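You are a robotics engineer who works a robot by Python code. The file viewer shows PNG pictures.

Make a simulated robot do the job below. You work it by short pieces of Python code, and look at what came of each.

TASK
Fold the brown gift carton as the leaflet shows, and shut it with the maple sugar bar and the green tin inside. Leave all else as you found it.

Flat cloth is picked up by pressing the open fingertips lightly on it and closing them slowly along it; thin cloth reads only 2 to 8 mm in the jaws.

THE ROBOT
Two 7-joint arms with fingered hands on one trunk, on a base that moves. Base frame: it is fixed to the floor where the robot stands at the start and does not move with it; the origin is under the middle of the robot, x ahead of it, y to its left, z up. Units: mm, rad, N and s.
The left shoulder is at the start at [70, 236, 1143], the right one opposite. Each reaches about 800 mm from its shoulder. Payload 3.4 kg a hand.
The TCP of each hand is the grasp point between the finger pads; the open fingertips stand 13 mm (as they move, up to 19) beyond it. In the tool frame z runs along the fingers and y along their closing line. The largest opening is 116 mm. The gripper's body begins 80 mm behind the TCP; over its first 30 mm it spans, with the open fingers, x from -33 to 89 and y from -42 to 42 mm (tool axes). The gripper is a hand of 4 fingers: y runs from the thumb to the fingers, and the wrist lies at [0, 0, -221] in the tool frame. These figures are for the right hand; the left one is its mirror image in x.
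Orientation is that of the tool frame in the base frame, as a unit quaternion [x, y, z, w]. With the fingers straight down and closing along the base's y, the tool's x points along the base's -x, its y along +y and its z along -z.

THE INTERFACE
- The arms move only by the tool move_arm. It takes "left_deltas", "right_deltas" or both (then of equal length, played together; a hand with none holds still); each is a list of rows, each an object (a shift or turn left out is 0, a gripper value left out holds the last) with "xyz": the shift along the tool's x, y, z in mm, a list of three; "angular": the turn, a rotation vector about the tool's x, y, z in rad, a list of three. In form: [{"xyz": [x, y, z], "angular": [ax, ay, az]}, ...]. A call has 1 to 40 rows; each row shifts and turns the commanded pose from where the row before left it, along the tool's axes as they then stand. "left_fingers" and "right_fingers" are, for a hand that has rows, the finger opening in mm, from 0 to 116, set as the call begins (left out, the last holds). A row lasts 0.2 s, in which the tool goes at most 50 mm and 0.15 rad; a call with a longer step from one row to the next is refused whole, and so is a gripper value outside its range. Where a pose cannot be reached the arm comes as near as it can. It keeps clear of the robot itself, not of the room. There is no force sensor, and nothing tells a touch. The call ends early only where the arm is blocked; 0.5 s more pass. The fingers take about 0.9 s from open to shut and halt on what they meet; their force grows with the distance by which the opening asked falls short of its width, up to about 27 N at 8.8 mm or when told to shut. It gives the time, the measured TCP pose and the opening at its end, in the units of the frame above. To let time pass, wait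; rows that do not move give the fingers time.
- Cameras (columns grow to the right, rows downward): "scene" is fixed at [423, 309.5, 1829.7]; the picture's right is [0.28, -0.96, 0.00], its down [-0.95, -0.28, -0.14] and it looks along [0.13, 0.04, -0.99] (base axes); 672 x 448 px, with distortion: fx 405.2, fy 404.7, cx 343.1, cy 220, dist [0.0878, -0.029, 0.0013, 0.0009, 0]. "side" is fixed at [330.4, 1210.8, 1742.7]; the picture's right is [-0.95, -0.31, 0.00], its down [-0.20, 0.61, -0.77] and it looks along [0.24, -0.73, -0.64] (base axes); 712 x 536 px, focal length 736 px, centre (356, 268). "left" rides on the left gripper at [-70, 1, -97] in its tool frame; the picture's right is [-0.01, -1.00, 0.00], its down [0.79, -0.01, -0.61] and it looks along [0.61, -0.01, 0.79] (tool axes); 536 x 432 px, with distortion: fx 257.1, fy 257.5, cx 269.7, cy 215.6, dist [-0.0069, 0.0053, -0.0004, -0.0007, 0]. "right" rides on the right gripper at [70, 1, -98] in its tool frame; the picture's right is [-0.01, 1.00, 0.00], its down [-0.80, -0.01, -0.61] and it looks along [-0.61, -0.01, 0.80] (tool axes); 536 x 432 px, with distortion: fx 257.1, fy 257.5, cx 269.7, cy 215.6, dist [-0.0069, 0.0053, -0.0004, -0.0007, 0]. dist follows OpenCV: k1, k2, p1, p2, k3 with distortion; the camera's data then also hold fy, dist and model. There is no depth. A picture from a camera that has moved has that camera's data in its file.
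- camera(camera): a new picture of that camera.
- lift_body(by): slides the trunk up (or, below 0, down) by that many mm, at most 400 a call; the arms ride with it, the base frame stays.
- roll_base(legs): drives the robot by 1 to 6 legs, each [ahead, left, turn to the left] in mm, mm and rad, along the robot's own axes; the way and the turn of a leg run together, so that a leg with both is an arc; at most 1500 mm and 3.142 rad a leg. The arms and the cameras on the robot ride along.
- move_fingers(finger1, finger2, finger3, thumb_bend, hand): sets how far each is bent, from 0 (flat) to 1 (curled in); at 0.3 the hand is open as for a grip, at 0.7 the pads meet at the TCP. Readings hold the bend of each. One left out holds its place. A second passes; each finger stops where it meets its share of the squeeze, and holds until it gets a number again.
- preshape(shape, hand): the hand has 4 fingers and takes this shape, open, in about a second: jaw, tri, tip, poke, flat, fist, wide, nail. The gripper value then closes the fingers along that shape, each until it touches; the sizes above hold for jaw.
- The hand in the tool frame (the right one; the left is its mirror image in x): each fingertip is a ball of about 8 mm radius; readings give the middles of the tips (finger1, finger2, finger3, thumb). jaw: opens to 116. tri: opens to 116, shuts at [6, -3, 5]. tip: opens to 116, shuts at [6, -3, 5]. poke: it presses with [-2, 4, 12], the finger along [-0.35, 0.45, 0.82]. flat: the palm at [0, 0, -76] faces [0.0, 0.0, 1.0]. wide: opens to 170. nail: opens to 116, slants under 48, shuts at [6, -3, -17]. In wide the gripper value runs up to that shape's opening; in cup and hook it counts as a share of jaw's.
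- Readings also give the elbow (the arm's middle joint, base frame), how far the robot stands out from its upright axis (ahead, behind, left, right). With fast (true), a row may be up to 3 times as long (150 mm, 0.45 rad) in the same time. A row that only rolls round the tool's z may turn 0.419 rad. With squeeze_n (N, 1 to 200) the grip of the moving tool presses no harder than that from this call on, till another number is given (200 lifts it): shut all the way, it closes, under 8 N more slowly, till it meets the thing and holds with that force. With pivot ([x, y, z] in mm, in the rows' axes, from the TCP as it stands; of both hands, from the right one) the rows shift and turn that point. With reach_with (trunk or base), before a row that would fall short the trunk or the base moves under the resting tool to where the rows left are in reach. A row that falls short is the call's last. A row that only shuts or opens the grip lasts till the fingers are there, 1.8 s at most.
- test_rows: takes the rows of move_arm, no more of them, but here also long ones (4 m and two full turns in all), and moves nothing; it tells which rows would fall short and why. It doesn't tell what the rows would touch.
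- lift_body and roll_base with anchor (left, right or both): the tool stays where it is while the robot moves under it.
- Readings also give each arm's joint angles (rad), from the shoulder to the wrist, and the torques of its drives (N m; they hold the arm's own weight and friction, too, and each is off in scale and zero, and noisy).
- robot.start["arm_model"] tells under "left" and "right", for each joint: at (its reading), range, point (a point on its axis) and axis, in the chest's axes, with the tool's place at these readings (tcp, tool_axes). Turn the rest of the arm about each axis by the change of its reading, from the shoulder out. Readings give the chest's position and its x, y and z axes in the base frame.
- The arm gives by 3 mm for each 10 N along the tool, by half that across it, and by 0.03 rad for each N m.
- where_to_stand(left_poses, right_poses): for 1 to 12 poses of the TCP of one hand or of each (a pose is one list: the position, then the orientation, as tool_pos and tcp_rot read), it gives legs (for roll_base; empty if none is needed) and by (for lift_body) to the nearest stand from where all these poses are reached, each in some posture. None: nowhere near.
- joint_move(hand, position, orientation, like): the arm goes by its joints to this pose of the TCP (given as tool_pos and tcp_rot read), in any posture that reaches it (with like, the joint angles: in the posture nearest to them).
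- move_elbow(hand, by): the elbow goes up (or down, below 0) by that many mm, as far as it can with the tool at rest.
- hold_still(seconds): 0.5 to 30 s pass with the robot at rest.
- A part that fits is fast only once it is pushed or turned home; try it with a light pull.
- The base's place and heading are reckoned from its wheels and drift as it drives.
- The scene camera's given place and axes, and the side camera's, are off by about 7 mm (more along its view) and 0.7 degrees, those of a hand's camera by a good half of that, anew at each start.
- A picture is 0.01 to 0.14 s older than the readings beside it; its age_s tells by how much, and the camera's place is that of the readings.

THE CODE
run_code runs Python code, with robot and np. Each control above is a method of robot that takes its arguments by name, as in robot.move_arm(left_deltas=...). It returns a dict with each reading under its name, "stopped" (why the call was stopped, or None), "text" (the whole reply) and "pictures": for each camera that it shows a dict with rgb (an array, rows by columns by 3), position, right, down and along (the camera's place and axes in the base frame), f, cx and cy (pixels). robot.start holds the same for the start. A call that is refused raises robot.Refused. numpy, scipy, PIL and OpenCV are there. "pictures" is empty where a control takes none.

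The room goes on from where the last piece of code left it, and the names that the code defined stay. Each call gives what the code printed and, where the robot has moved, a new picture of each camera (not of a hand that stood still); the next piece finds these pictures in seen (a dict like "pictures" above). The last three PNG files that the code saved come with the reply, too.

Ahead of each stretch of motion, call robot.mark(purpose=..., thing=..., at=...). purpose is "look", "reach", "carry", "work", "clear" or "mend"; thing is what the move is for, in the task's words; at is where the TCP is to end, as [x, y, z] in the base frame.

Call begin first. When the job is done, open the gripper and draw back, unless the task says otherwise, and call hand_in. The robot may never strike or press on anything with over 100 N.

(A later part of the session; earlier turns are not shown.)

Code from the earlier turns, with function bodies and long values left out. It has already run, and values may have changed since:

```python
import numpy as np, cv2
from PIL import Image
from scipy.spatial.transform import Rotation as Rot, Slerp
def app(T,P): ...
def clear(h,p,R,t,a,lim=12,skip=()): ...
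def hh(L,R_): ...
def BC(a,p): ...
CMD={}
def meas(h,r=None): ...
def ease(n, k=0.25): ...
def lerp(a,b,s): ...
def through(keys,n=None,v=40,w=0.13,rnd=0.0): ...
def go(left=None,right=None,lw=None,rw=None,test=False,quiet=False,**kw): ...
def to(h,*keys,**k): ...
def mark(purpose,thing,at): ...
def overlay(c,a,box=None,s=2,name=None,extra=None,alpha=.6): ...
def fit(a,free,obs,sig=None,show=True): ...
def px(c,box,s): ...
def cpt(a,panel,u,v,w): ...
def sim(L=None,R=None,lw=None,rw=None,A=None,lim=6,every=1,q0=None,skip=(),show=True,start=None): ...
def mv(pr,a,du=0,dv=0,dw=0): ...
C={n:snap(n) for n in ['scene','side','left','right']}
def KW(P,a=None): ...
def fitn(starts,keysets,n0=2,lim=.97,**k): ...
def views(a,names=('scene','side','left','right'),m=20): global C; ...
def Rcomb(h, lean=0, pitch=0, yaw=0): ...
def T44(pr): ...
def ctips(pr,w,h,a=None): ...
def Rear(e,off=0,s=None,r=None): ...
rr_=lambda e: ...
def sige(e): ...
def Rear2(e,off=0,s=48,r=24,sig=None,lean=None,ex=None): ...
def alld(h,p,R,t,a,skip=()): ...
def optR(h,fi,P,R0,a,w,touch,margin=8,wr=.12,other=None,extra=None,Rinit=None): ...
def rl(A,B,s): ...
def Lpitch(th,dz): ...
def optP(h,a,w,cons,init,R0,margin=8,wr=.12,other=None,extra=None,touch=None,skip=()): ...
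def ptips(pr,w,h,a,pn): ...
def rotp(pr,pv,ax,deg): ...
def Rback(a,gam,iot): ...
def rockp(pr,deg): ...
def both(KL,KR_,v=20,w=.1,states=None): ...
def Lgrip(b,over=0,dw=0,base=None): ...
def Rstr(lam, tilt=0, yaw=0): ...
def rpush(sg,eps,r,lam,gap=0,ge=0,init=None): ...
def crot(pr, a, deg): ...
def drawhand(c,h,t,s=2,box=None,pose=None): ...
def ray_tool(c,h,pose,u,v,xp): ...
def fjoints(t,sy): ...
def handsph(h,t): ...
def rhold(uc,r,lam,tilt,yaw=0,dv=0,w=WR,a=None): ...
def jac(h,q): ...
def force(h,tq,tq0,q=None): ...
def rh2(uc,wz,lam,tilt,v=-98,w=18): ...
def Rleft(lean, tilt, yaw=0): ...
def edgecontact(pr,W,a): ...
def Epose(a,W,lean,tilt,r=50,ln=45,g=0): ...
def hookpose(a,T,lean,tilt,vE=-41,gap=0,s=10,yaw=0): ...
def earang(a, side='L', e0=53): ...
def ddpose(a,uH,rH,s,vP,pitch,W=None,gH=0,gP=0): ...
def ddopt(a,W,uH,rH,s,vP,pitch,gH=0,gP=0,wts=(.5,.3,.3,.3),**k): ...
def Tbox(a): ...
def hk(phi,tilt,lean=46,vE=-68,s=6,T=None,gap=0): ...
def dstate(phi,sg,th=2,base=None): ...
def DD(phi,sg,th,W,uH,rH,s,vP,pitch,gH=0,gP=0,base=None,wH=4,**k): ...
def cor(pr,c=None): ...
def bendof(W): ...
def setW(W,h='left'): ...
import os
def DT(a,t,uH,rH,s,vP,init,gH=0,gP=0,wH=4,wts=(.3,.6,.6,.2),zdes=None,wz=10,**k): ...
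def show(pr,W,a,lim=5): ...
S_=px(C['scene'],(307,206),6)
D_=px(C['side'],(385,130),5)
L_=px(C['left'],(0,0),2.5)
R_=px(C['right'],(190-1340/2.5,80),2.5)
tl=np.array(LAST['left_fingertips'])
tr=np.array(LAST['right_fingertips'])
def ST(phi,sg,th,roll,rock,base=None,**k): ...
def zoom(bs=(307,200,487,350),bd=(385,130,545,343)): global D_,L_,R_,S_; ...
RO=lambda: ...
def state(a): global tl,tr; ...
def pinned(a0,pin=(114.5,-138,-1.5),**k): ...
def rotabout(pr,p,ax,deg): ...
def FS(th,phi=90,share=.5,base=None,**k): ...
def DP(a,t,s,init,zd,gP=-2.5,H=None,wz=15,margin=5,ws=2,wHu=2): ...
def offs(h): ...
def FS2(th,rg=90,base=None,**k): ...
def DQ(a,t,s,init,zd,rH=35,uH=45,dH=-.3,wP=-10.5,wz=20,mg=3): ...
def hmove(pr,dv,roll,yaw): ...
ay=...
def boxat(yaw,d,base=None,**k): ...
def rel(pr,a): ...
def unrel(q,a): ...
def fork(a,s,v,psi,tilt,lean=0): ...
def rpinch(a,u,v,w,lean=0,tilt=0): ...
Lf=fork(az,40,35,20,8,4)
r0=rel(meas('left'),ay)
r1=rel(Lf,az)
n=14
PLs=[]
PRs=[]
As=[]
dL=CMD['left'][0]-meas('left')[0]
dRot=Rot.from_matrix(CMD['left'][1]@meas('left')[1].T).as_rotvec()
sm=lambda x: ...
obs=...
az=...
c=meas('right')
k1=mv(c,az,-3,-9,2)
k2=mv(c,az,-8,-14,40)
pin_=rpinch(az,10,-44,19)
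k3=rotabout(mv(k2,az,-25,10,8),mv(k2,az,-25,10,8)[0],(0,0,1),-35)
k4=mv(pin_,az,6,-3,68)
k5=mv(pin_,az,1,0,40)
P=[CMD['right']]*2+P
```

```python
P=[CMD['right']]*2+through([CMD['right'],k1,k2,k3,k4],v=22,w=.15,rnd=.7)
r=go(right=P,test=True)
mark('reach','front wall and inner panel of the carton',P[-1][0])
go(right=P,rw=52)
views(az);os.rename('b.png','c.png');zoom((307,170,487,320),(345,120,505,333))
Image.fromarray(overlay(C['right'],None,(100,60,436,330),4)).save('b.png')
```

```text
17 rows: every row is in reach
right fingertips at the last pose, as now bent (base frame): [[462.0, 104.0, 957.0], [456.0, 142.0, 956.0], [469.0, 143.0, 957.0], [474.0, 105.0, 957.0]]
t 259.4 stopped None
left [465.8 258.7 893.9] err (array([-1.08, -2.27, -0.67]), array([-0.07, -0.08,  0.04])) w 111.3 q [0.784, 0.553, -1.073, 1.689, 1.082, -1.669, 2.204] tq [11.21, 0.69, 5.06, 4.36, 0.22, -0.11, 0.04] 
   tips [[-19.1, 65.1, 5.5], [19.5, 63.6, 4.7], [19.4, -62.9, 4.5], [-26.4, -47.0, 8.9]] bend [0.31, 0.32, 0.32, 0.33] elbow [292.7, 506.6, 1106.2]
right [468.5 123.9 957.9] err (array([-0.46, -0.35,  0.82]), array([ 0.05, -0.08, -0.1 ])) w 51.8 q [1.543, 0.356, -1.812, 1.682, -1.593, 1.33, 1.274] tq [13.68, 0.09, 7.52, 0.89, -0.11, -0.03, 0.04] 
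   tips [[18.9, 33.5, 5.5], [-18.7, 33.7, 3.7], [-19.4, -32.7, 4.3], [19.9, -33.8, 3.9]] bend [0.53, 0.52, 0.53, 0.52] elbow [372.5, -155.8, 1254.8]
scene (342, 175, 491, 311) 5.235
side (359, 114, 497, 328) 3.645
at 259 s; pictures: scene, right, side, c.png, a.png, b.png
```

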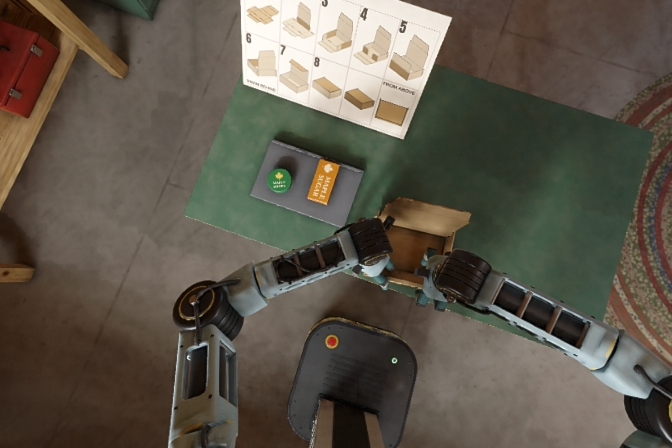

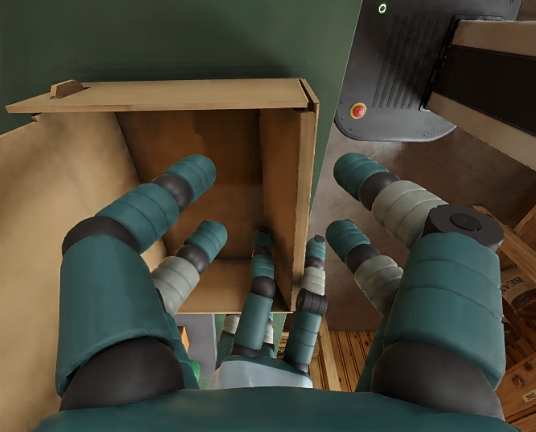

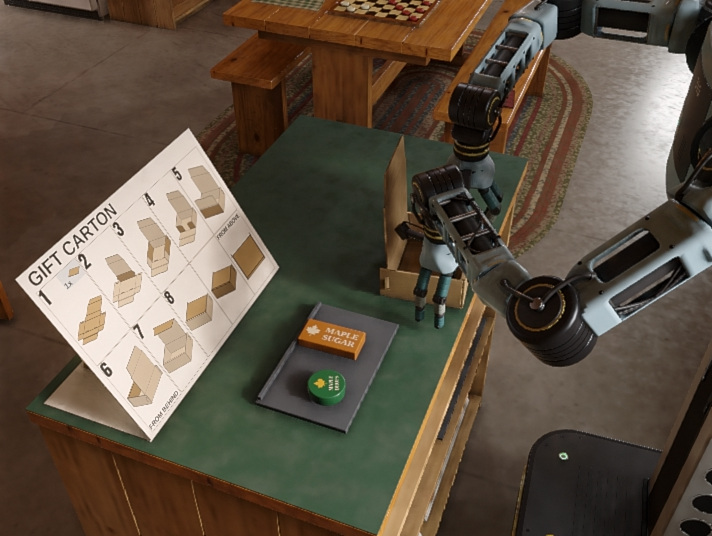

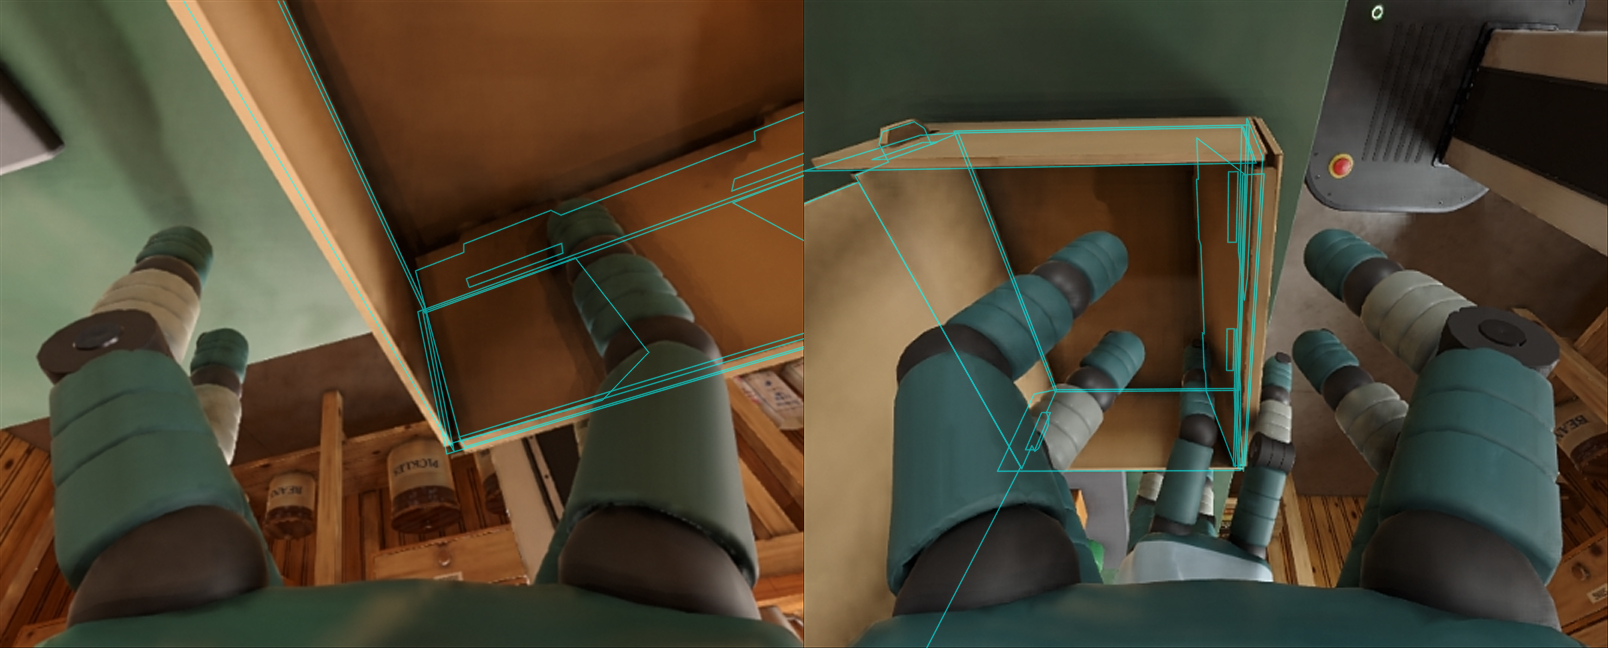

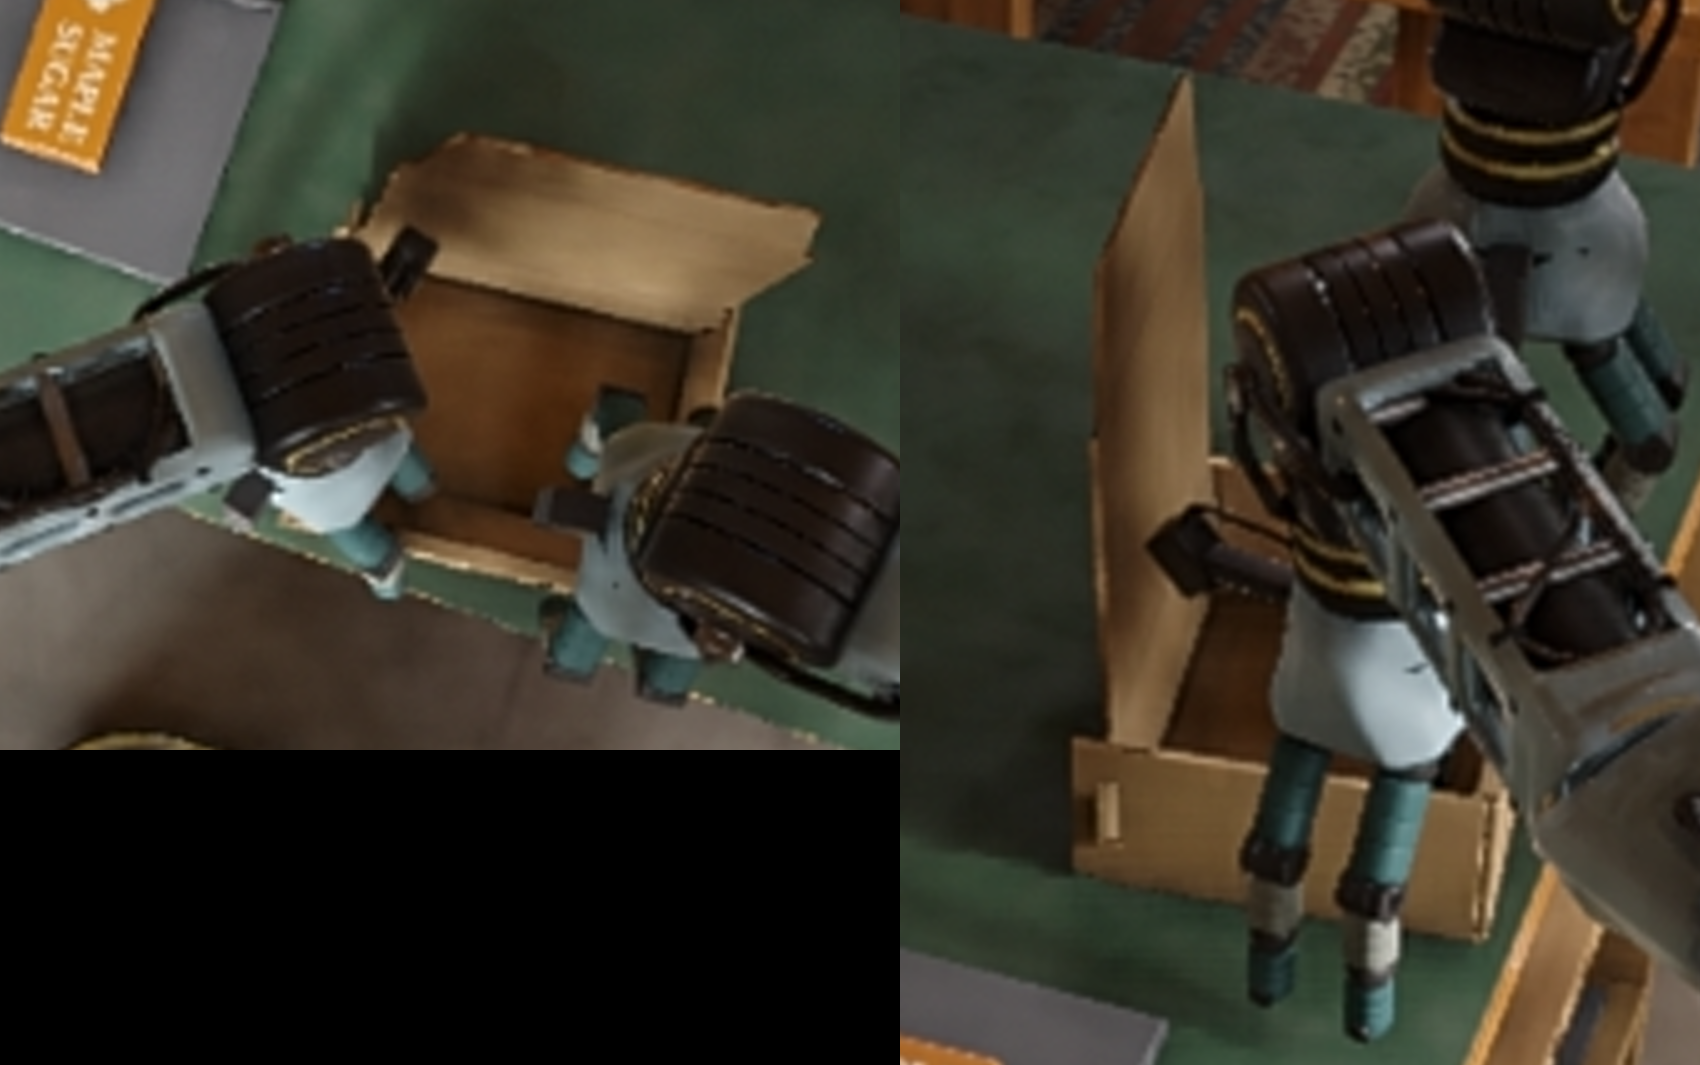

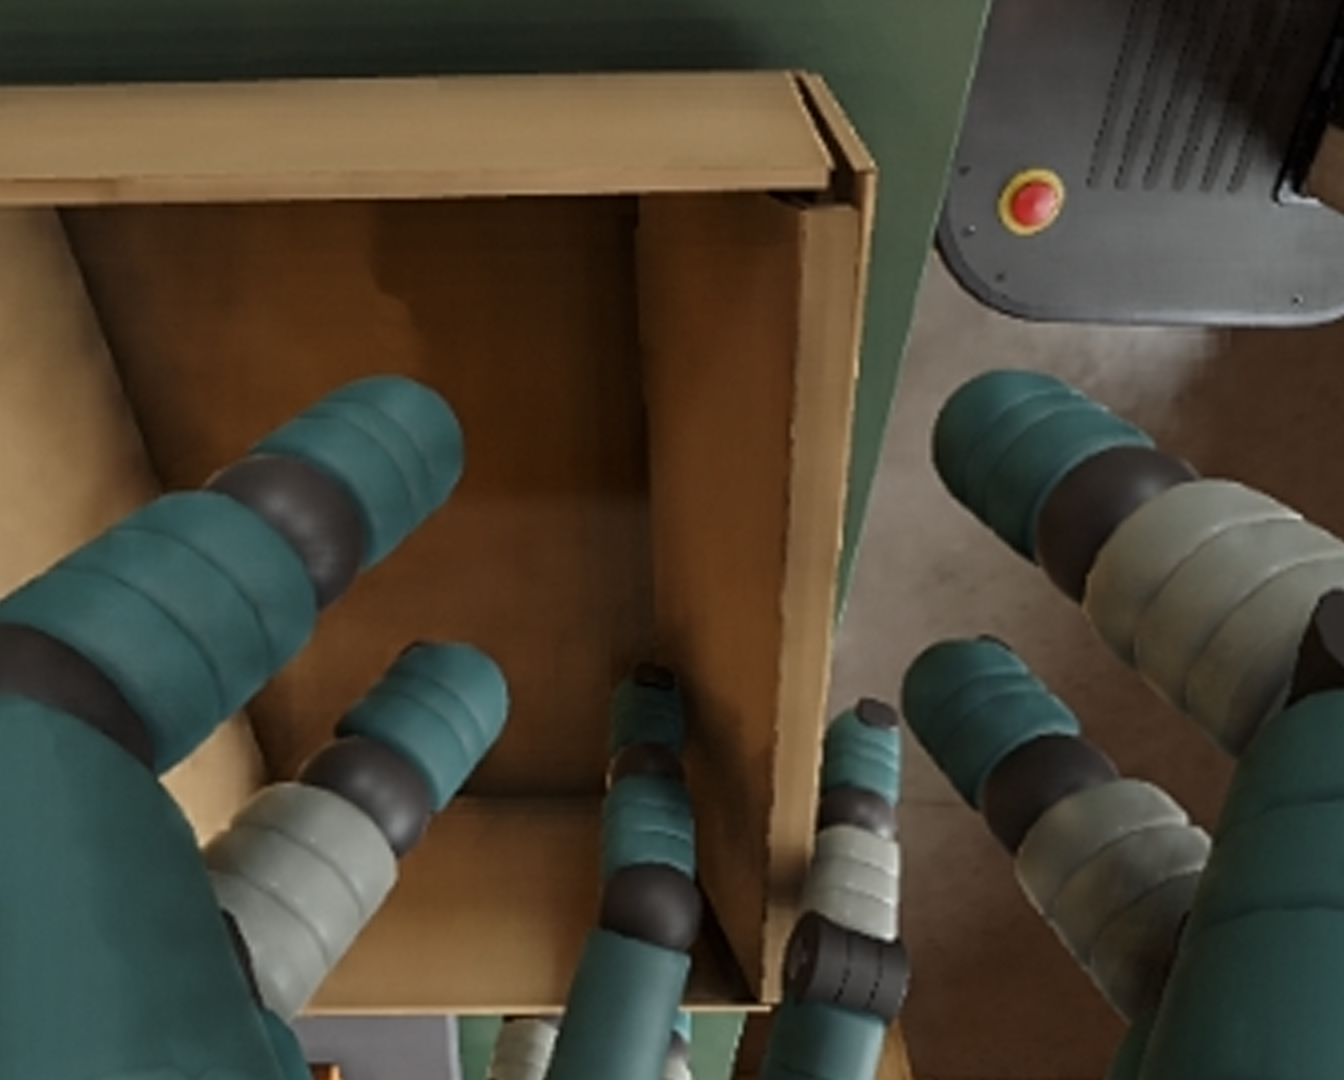

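```python
R_=px(C['right'],(100,60),4);R2=px(C['right'],(-804/1.5,0),1.5);L2=px(C['left'],(0,0),1.5)
obs=[S_('tuckL',461,135),S_(('front',-65,88.5,-2),278,523),S_('tuckR',821,216),S_('lidL',398,167),S_('sRb',738,305),
D_('sLb',1072,739),D_('lidL',1092,441),D_('tuckL',1098,265),D_('tuckR',1186,73),D_(('sL',145,90,-3),1071,868),D_(('front',-2,88.5,-3),1486,939),
L2(('inner',-133,82,-3),414,250),L2(('inner',-133,-30,-3),762,115),L2(('front',-65,88.5,-3),455,455),
R_(('sR',.5,-150,-3),833,170),R_(('front',-65,-88.5,-3),876,168),R_(('front',-2,-88.5,-3),820,72),R_(('inner',-133,-64,-3),640,232),R_(('inner',-133,-30,-3),648,405),R_(('front',-65,88.5,-3),778,1003),R2(('sR',145,-150,0),814,168),R2(('lid',194,-83,0),860,181)]
a1=fit(az,['x','y','z','yaw','roll','rock','sL','sR','front','ridge','inner','back','lid'],obs,sig={'z':1,'ridge':8,'inner':10,'back':1,'lid':3,'sL':3,'sR':3,'front':3})
state(a1)
print('outer face at w=20',cpt(a1,'front',-23,-44,-3).round(1),'inner face',cpt(a1,'inner',-72-45,-44,-3).round(1),'tab',cpt(a1,'inner',-136.5,47,0).round(1))
print(BC(a1,app(T44(meas('right')),tr)).round(1))
```

```text
{'x': '445.7+-0.8', 'y': '170.8+-1.0', 'z': '861.2+-0.7', 'yaw': '2.8+-0.2', 'roll': '0.3+-0.2', 'rock': '-1.5+-0.5', 'sL': '87.9+-1.5', 'sR': '89.0+-0.4', 'front': '89.5+-0.4', 'ridge': '116.3+-7.0', 'inner': '44.7+-7.5', 'back': '87.6+-0.5', 'lid': '-1.2+-0.8'} cam shifts [-0.4  0.7 -0.1  0.3 -0.1  0.1  2.9 -2.3  0.6 -0.9 -0.6 -0.4]
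[('tuckL', [0.5, 0.2]), (('front', -65, 88.5, -2), [1.2, -0.1]), ('tuckR', [0.1, 0.5]), ('lidL', [0.3, -2.0]), ('sRb', [0.1, -3.1]), ('sLb', [0.1, -0.1]), ('lidL', [-0.8, -0.2]), ('tuckL', [0.1, 0.8]), ('tuckR', [0.1, -0.7]), (('sL', 145, 90, -3), [0.3, 0.3]), (('front', -2, 88.5, -3), [0.7, 1.4]), (('inner', -133, 82, -3), [-0.2, 0.4]), (('inner', -133, -30, -3), [0.4, 0.4]), (('front', -65, 88.5, -3), [-0.3, -0.8]), (('sR', 0.5, -150, -3), [0.2, -0.4]), (('front', -65, -88.5, -3), [-0.2, 0.9]), (('front', -2, -88.5, -3), [-1.3, -0.0]), (('inner', -133, -64, -3), [-0.0, -0.4]), (('inner', -133, -30, -3), [-0.5, 0.0]), (('front', -65, 88.5, -3), [3.8, 2.0]), (('sR', 145, -150, 0), [-0.1, 0.6]), (('lid', 194, -83, 0), [0.3, -2.2])]
L on sL [[63.5, 103.9, -54.5], [27.2, 108.4, -67.0]] L on inner [[-89.5, 35.2, 27.6], [-114.6, 33.1, -14.1]]
R on sR [[-15.5, -174.9, 20.0], [-15.9, -176.0, 57.6], [50.5, -174.9, 58.7], [51.8, -176.0, 19.4]]
['eL:f3m 1.8(out)', 'front:f3m -1.3(out)', 'ridge:f3m -1.3(in)', 'inner:f4t 4.1(out)'] []
corner heights [('BR', 858.2), ('BRs', 863.9), ('BL', 859.0), ('FR', 861.7), ('FL', 862.5)]
outer face at w=20 [ -4.2 -44.   20. ] inner face [ 20.7 -44.   17.2] tab [24.4 47.  -2.1]
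[[-15.5 -66.6  88.3]
 [-15.9 -29.   90. ]
 [ 50.5 -27.9  88.9]
 [ 51.8 -67.2  89.4]]
at 259 s; pictures: none, as the robot has not moved
```

```python
pin_=rpinch({**a1,'rock':0,'roll':0},7.5,-44,19)
print(clear('right',*pin_,52,a1,12),hh((*meas('left'),tl),(*pin_,52)))
P=to('right',mv(pin_,a1,2,0,35),pin_,v=22,rnd=.5)
mark('work','inner panel of the carton',P[-1][0])
go(right=P,quiet=True)
go(rw=0)
views(a1);os.rename('b.png','c.png');zoom((307,170,487,320),(345,120,505,333))
Image.fromarray(overlay(C['right'],None,(100,0,436,330),3.5)).save('b.png')
```

```text
['base:f3t 8.3(in)', 'inner:f3t 11.8(out)', 'TABLE:f1t 11.2'] (37.6, 'wrist', 'wrist')
t 262.4 stopped None
left [465.8 259.1 894.9] err (array([-1.08, -1.87,  0.33]), array([-0.09, -0.3 ,  0.3 ])) w 109.9 q [0.782, 0.553, -1.075, 1.686, 1.075, -1.662, 2.208] tq [9.69, 1.1, 4.02, 4.58, 0.51, -0.65, -0.19] 
   tips [[-18.7, 55.3, 7.4], [18.9, 54.9, 7.5], [19.1, -58.3, 5.7], [-22.1, -53.4, 8.5]] bend [0.38, 0.38, 0.35, 0.32] elbow [297.9, 507.5, 1109.0]
right [454.2 127.7 886.5] err (array([-1.12,  0.48,  1.25]), array([0.16, 0.17, 0.  ])) w 22.6 q [1.431, 0.309, -1.923, 1.656, -1.751, 1.19, 1.358] tq [13.19, 0.36, 6.96, 0.63, -0.44, 0.07, 0.06] 
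   tips [[19.1, 21.3, 5.0], [-18.8, 17.0, 5.4], [-18.6, -21.8, 4.7], [18.9, -18.9, 5.2]] bend [0.61, 0.63, 0.61, 0.62] elbow [374.7, -146.3, 1225.7]
scene (342, 177, 491, 312) 5.235
side (359, 113, 498, 329) 3.611
at 263 s; pictures: scene, right, left, side, c.png, a.png, b.png
```

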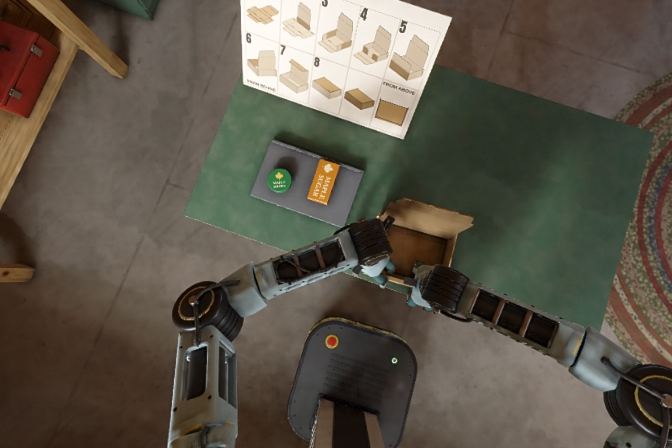

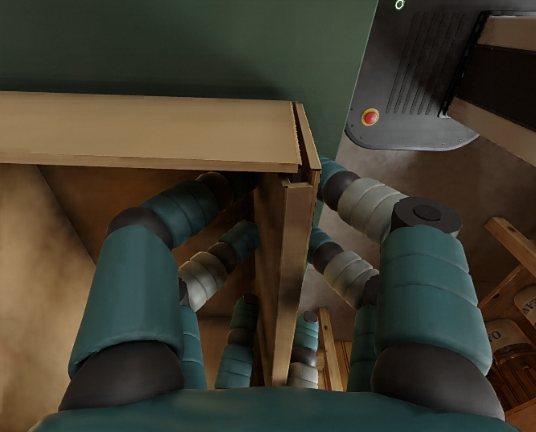

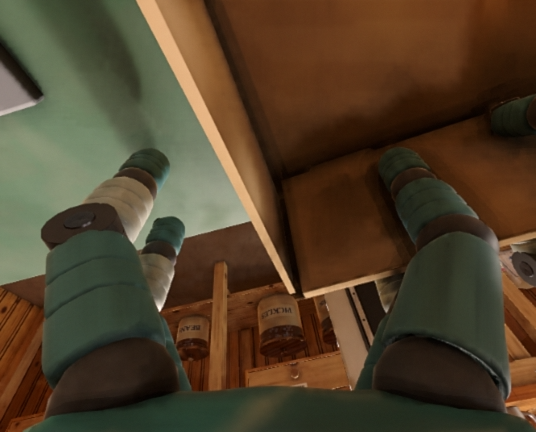

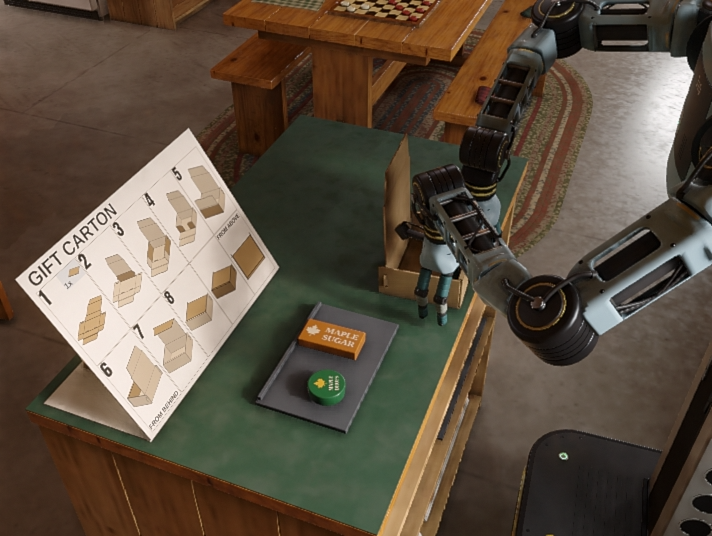

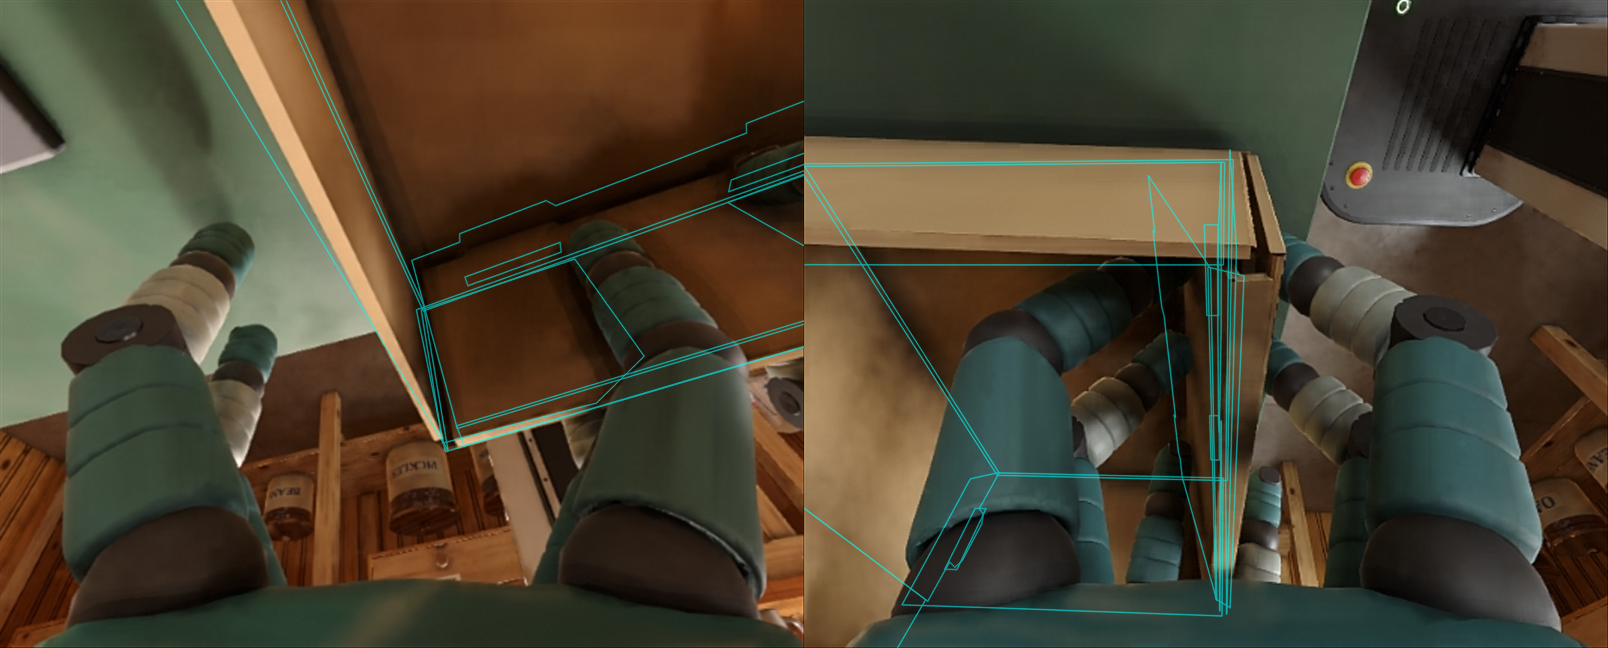

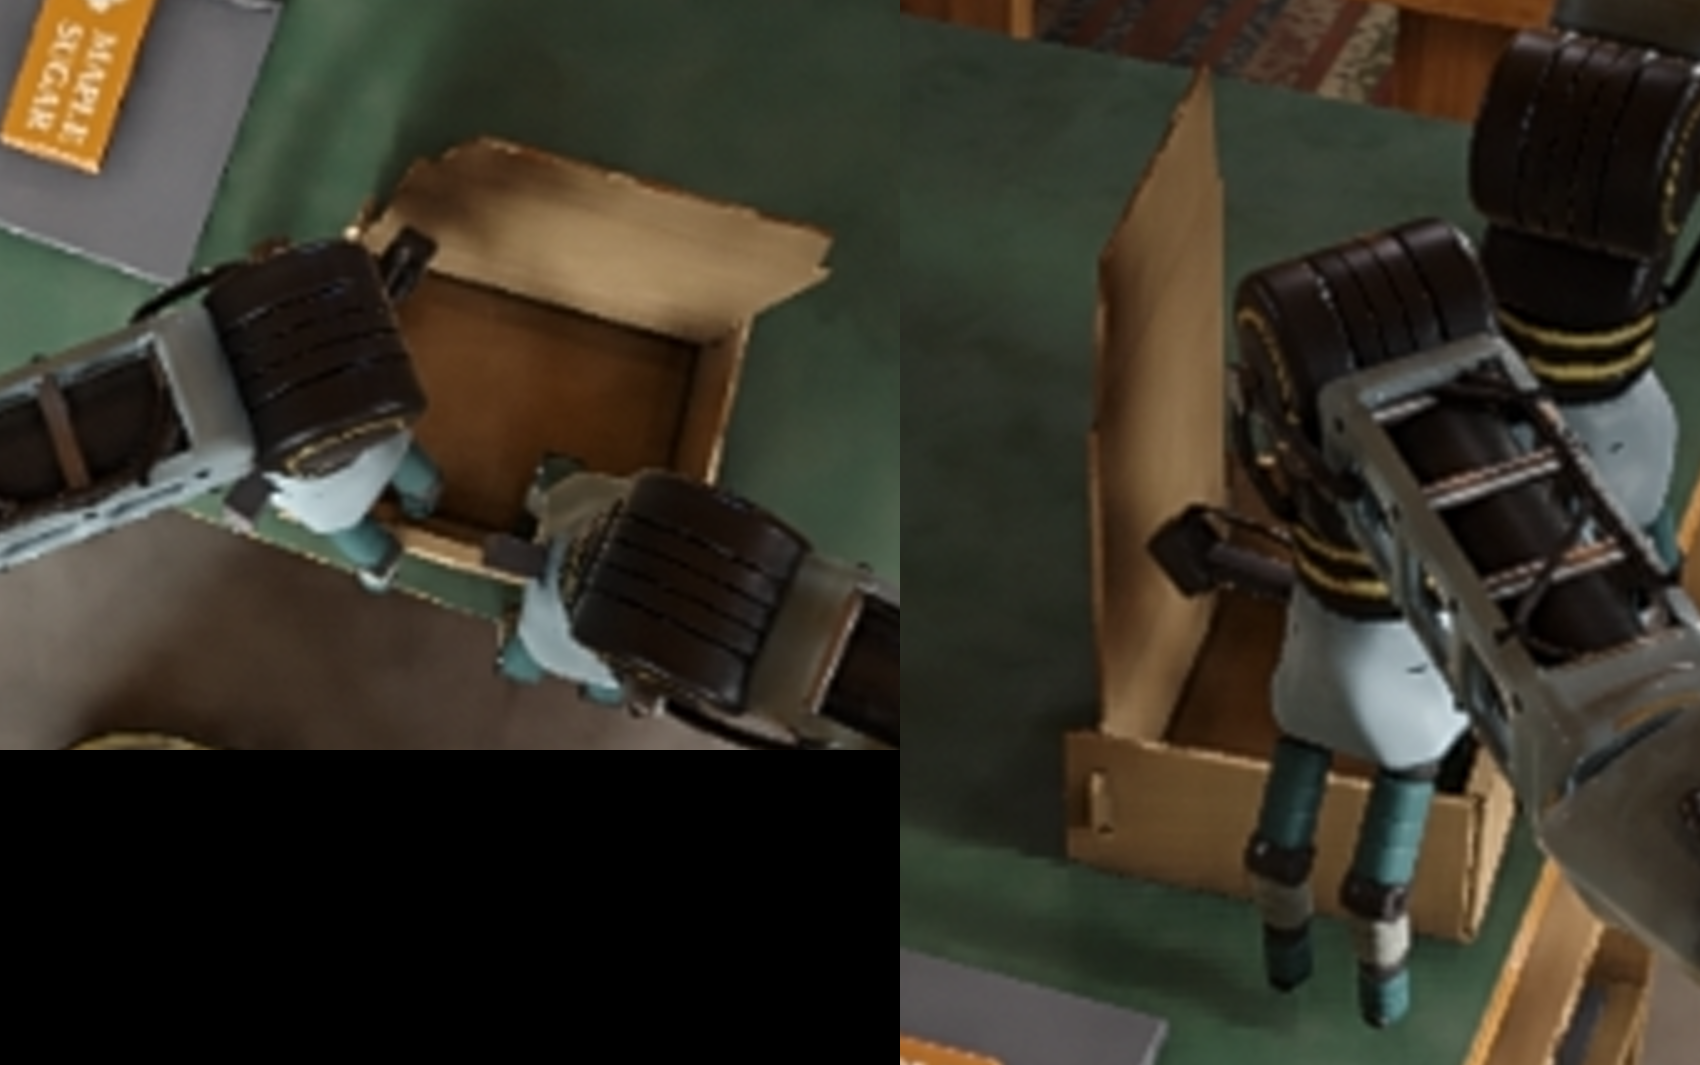

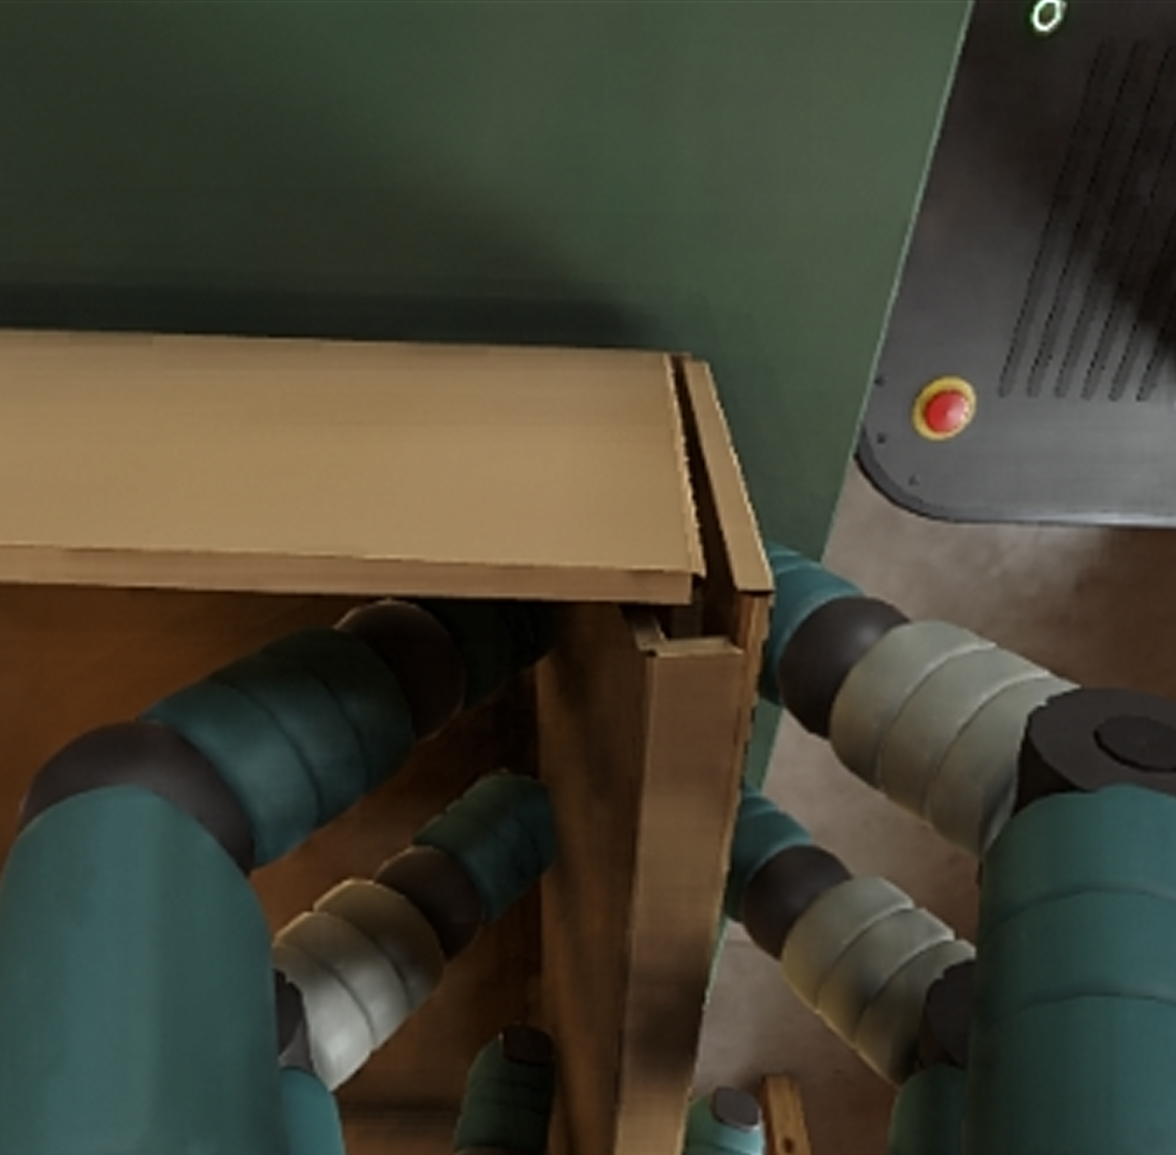

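```python
go(lw=116)
views(a1);os.rename('b.png','c.png');zoom((307,170,487,320),(345,120,505,333))
Image.fromarray(np.hstack([overlay(C['left'],None,(200,50,536,330),3),overlay(C['right'],None,(170,70,400,350),3)])).save('b.png')
```

```text
t 263.4 stopped None
left [465.9 259.6 892.5] err (array([-0.98, -1.37, -2.07]), array([0.08, 0.14, 0.14])) w 116.0 q [0.782, 0.552, -1.077, 1.679, 1.08, -1.665, 2.203] tq [10.73, -0.6, 4.57, 4.96, 0.67, -0.23, -0.05] 
   tips [[-18.6, 65.1, 5.1], [19.3, 65.7, 5.2], [18.9, -64.4, 4.7], [-18.7, -67.4, 5.0]] bend [0.3, 0.3, 0.3, 0.26] elbow [295.8, 506.8, 1109.1]
right [454.5 127.2 886.2] err (array([-0.82, -0.02,  0.95]), array([0.08, 0.08, 0.17])) w 15.4 q [1.431, 0.311, -1.923, 1.656, -1.749, 1.19, 1.353] tq [14.19, 0.19, 8.23, 0.6, -0.4, -0.38, 0.1] 
   tips [[18.9, 9.7, 1.9], [-19.0, 9.4, 1.9], [-18.5, -10.3, 1.6], [19.6, -8.9, 2.6]] bend [0.7, 0.7, 0.7, 0.66] elbow [374.7, -146.3, 1225.7]
scene (342, 177, 491, 312) 5.235
side (359, 113, 498, 329) 3.611
at 263 s; pictures: scene, left, side, c.png, a.png, b.png
```

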